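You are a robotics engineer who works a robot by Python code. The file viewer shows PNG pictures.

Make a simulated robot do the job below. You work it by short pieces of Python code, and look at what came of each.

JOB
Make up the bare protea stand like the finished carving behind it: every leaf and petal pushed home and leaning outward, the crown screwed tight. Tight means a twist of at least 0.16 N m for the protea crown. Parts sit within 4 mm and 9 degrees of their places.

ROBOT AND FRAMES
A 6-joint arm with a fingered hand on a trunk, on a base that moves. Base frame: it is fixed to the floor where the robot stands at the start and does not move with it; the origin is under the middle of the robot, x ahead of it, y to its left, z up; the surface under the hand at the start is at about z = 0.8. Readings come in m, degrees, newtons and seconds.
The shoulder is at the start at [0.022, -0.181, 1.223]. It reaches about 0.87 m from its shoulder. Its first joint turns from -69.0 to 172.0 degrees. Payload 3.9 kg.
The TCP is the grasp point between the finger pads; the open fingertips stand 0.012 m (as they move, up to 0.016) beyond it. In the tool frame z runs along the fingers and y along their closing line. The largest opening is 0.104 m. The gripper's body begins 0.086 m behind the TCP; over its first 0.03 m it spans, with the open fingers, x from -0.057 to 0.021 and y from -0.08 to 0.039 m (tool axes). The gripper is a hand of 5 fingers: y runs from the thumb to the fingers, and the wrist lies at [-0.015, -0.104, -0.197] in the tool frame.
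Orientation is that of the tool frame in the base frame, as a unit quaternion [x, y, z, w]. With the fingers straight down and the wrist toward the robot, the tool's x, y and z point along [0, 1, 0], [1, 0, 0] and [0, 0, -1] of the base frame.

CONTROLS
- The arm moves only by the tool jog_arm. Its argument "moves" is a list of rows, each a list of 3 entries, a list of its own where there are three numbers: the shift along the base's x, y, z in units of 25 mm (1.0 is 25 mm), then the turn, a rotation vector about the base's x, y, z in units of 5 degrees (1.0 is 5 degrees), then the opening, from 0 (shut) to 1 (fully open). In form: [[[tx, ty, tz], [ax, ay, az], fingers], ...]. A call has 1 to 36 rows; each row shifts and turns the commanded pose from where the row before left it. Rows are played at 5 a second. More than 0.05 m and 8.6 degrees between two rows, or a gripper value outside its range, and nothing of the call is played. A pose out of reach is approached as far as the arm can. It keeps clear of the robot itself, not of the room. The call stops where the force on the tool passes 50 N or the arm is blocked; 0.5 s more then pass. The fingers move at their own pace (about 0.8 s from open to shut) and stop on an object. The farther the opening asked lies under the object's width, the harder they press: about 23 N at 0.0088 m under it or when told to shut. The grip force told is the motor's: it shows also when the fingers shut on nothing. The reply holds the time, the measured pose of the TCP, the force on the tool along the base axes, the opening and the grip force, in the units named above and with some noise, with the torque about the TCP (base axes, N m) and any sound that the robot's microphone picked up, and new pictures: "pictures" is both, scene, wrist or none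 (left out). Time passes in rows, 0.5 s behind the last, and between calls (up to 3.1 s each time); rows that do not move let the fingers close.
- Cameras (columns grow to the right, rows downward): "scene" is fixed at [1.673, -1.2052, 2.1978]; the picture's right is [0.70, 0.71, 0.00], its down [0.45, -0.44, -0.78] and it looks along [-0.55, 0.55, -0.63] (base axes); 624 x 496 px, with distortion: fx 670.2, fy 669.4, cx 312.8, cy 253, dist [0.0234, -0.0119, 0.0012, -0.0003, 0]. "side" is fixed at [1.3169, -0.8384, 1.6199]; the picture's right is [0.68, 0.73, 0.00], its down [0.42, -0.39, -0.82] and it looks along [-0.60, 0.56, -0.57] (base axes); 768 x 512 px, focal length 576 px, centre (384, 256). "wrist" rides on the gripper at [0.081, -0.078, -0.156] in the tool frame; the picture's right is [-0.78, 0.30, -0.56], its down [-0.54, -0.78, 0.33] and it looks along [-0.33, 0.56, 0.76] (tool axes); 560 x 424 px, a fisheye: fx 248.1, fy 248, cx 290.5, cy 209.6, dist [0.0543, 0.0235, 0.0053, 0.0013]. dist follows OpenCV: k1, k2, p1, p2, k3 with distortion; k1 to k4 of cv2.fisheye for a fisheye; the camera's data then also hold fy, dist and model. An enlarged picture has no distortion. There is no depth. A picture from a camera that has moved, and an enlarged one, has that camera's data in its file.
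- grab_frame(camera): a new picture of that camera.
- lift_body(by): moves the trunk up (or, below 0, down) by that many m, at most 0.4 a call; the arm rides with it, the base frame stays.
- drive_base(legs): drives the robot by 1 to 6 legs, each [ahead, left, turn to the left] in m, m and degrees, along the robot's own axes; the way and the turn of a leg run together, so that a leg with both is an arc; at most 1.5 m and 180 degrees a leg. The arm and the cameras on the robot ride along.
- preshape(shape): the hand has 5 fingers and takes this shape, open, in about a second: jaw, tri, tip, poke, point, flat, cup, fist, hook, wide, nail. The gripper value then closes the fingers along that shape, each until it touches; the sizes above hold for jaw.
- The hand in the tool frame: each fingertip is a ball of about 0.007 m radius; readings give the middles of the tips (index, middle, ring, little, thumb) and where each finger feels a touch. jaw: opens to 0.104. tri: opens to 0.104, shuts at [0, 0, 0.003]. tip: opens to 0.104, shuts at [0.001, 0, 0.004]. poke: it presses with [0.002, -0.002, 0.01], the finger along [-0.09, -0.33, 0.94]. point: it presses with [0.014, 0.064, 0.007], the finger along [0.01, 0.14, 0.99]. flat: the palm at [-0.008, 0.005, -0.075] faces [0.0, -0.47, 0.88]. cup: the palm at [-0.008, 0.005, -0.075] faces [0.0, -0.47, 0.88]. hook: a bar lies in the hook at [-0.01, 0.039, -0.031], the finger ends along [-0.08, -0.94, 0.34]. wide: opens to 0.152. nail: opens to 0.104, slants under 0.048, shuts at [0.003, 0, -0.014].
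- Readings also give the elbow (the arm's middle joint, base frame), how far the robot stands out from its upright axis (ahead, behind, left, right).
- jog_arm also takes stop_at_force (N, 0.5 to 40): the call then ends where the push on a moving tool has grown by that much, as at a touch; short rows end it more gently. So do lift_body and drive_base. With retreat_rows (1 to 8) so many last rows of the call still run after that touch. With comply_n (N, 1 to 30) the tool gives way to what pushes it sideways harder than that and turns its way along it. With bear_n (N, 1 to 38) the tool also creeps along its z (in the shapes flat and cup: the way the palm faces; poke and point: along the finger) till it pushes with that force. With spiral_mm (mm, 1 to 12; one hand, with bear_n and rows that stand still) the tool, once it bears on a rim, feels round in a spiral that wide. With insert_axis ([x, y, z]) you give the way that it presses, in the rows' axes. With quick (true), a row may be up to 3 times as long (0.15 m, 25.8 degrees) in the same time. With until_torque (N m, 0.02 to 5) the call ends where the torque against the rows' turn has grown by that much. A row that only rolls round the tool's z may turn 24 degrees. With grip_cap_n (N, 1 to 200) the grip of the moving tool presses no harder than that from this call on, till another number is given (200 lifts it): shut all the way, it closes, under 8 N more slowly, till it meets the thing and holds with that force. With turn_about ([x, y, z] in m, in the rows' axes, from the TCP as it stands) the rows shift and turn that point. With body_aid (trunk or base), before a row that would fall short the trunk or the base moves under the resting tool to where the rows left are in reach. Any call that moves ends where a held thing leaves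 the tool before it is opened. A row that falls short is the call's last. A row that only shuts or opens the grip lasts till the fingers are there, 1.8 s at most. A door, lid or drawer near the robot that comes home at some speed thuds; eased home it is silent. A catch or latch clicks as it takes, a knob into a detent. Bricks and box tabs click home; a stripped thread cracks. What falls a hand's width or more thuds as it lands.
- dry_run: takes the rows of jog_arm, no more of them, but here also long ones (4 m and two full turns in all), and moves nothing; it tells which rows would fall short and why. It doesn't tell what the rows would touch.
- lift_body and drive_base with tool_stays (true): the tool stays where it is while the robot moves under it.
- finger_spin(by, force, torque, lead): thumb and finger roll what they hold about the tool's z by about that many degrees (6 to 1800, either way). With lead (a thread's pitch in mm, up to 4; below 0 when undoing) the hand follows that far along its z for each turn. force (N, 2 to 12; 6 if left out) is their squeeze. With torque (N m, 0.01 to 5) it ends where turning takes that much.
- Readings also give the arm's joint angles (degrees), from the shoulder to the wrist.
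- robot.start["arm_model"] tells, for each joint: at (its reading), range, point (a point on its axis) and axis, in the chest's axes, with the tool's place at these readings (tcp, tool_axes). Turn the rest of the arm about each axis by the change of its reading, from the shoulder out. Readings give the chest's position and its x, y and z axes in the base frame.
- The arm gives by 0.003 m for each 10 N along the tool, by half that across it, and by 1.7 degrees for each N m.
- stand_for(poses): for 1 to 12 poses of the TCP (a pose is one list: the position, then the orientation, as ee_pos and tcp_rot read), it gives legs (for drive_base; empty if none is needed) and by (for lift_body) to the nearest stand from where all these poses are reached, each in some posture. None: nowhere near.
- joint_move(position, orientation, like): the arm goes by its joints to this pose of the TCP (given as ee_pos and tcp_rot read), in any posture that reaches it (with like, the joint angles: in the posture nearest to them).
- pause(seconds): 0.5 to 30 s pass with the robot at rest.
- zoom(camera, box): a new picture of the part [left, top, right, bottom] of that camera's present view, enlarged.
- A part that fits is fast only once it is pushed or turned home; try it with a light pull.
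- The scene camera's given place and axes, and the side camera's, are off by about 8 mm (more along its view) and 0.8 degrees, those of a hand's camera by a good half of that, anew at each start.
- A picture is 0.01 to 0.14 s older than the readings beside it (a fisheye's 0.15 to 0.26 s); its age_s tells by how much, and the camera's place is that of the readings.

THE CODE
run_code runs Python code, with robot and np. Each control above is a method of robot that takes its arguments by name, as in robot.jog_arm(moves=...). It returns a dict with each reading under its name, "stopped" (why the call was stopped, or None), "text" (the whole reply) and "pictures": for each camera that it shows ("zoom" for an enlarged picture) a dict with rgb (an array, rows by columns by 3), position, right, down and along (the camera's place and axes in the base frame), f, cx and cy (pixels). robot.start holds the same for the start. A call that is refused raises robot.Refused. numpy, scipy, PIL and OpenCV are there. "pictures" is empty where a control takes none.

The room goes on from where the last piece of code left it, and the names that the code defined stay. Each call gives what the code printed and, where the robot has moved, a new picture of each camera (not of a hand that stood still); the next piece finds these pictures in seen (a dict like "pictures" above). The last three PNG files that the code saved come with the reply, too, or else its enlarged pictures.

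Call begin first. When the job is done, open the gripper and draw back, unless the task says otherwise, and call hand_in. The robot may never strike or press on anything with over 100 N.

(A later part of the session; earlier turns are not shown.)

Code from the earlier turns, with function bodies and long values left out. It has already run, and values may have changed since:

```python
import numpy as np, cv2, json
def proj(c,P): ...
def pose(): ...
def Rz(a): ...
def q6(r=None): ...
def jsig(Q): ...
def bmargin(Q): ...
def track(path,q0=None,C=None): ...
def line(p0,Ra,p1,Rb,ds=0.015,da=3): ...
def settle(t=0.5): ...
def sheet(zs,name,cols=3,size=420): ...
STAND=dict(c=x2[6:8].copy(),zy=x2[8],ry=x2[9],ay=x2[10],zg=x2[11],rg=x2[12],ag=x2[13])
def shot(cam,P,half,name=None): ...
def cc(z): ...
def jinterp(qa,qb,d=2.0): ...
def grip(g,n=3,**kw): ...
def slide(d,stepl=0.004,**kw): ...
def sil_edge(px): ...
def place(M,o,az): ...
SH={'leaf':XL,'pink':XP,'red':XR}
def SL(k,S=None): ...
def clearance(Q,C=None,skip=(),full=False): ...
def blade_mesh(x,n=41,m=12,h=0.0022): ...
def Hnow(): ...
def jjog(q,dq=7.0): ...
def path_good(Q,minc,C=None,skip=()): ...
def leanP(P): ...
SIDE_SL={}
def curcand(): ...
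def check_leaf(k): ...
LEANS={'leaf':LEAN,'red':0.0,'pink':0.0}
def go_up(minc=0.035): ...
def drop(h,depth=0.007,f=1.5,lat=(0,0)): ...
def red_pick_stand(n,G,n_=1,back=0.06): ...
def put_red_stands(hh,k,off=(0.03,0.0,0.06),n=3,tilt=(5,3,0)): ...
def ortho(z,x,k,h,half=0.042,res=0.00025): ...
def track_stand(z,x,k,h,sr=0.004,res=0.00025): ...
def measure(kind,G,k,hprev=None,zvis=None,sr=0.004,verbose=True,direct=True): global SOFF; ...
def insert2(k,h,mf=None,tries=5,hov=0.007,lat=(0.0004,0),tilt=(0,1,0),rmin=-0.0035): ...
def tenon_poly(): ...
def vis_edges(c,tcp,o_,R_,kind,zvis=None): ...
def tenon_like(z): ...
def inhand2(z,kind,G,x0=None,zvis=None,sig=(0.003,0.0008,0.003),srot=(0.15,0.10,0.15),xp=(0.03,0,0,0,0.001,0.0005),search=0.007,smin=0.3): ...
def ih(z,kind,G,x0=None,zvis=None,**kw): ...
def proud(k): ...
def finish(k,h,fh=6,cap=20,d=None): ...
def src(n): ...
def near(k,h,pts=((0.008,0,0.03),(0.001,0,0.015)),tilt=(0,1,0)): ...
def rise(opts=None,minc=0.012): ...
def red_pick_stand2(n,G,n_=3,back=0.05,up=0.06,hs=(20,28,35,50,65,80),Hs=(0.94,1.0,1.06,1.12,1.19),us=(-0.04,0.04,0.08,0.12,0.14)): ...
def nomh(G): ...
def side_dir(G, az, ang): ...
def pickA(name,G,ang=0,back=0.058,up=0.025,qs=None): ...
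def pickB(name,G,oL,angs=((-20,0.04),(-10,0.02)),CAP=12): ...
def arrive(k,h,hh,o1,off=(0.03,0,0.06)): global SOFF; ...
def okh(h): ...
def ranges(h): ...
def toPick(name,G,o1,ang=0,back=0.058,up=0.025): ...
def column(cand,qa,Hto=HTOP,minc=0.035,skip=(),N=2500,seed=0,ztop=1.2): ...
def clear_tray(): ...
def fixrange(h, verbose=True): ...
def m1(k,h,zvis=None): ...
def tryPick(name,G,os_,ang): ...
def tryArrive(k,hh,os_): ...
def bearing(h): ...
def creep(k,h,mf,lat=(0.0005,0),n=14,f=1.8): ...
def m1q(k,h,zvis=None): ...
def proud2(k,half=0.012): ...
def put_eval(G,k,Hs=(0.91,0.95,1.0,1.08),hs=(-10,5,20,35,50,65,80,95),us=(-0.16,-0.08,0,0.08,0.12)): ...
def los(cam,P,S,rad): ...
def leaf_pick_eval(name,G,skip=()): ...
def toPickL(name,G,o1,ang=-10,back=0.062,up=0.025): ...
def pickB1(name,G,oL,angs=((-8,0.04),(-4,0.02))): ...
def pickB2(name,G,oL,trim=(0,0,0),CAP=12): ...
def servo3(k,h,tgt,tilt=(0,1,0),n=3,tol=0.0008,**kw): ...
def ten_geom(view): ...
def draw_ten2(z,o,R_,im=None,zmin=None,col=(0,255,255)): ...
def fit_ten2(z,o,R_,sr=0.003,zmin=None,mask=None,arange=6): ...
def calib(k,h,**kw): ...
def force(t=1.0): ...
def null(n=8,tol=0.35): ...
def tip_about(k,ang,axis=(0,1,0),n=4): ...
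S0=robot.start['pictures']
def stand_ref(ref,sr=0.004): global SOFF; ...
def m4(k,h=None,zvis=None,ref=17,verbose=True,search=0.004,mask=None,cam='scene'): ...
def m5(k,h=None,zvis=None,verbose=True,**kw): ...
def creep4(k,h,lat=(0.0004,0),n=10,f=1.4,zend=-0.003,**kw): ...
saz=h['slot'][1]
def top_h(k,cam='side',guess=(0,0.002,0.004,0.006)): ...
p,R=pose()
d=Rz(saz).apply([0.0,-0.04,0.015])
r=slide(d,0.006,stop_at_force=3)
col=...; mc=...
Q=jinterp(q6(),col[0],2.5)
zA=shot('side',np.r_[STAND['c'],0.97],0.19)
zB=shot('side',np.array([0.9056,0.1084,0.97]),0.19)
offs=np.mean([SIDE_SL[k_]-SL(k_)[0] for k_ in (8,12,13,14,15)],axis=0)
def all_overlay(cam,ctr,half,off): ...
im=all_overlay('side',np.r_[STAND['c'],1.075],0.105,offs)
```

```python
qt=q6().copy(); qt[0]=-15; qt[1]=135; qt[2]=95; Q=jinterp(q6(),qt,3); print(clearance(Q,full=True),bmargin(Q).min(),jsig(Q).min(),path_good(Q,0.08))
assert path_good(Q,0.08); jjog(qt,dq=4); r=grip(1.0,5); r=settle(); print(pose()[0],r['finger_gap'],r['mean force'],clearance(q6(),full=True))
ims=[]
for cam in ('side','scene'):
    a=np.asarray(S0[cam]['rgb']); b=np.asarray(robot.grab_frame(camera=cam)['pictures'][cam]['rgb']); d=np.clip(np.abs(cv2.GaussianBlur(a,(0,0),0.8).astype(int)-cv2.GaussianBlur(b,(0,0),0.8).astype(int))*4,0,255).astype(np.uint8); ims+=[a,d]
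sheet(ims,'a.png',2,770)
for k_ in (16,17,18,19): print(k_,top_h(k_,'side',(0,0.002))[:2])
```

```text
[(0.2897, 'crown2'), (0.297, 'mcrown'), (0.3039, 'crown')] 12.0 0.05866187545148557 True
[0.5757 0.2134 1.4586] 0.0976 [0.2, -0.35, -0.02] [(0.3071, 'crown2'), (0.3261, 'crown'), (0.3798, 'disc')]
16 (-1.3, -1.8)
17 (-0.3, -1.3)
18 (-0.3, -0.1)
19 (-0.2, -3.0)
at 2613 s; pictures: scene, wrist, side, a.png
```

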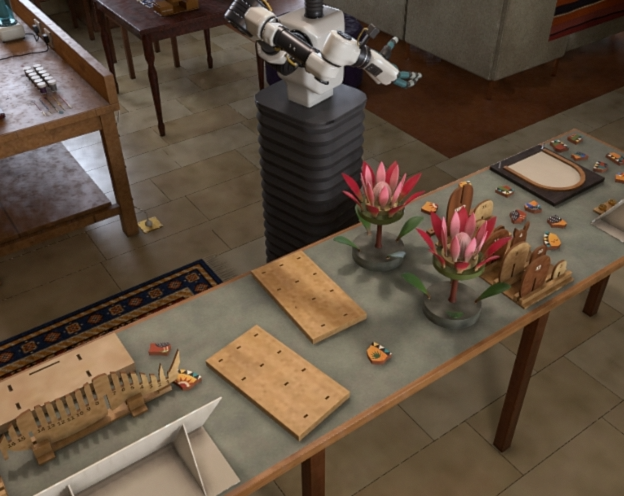

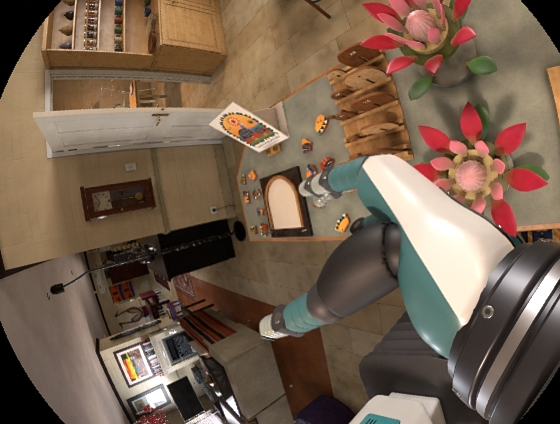

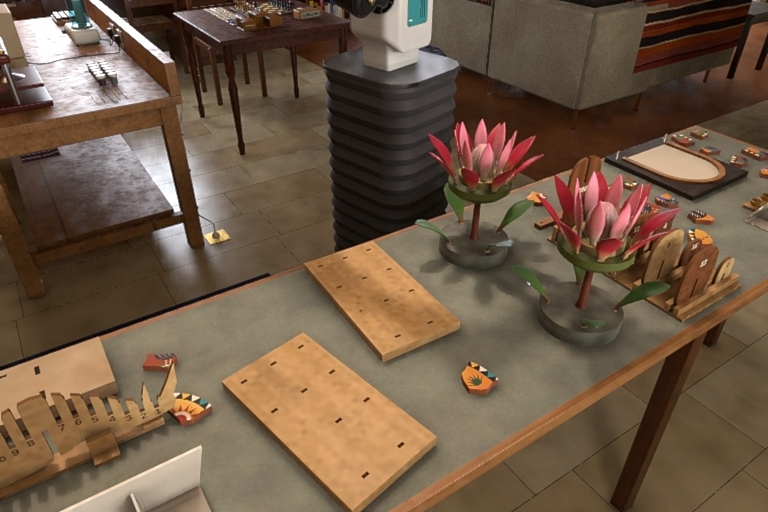

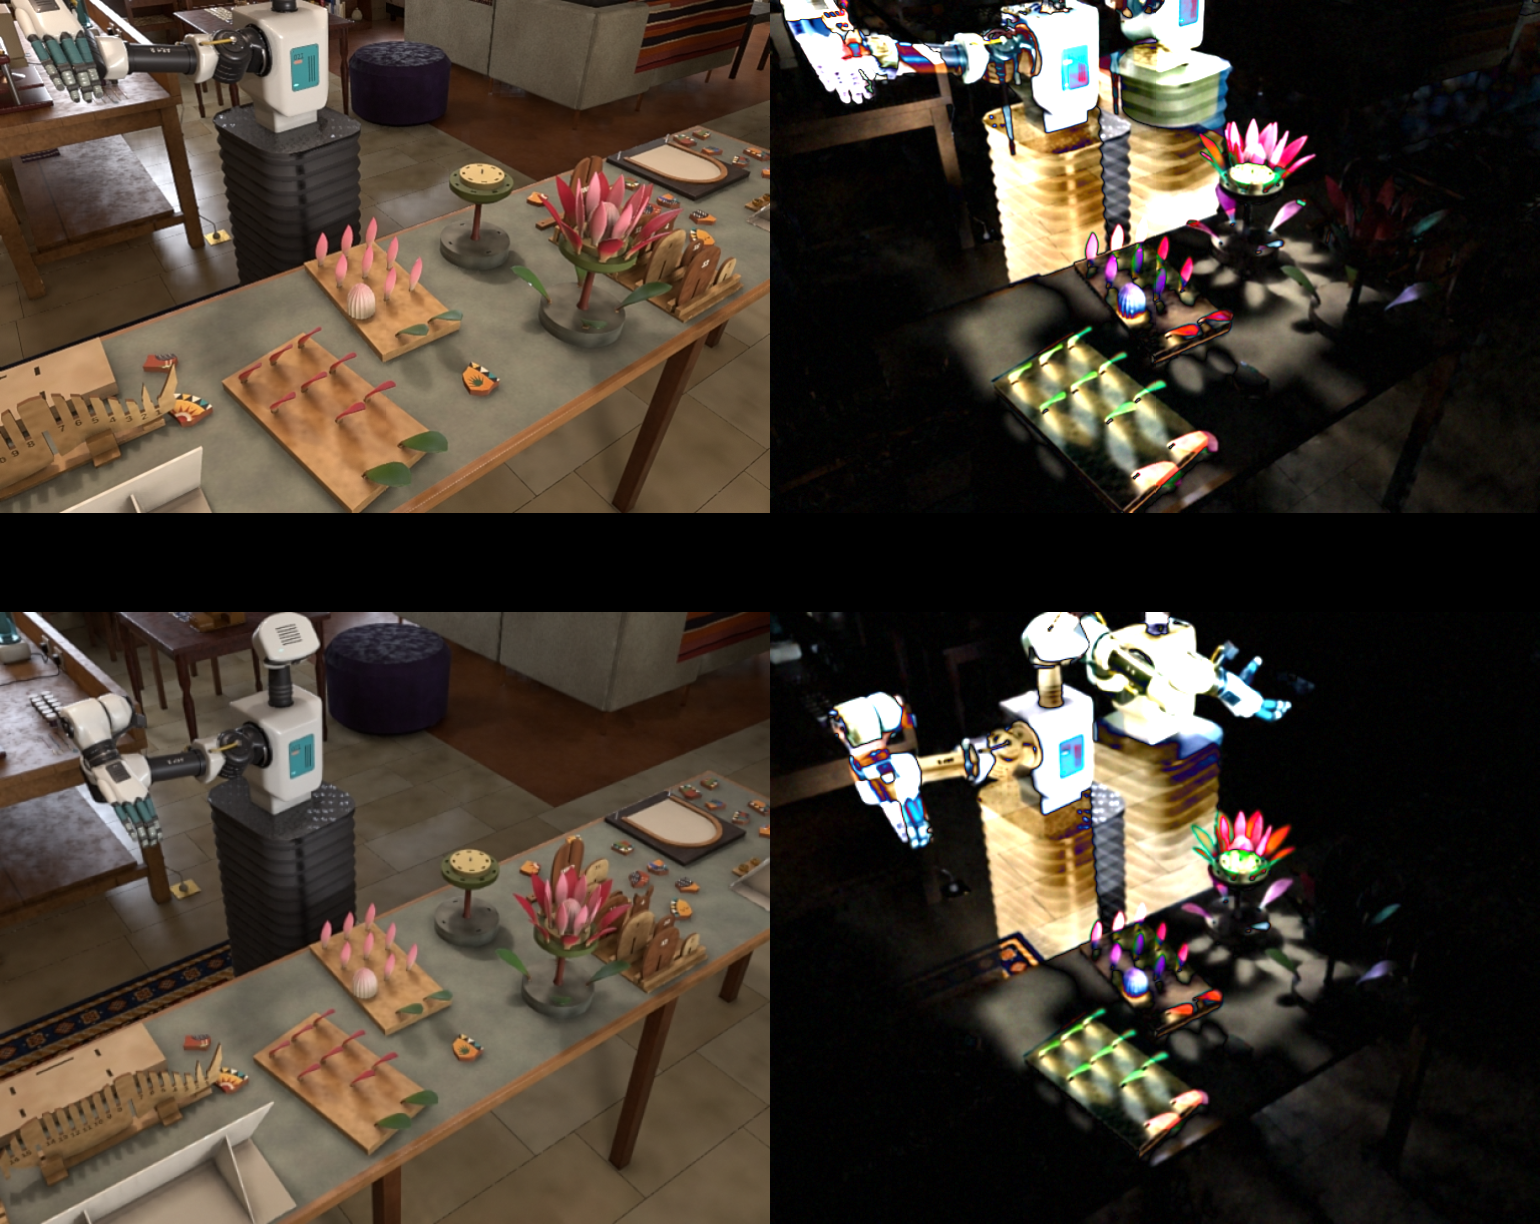

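Request:
hand_in()

```text
Handed in.
```

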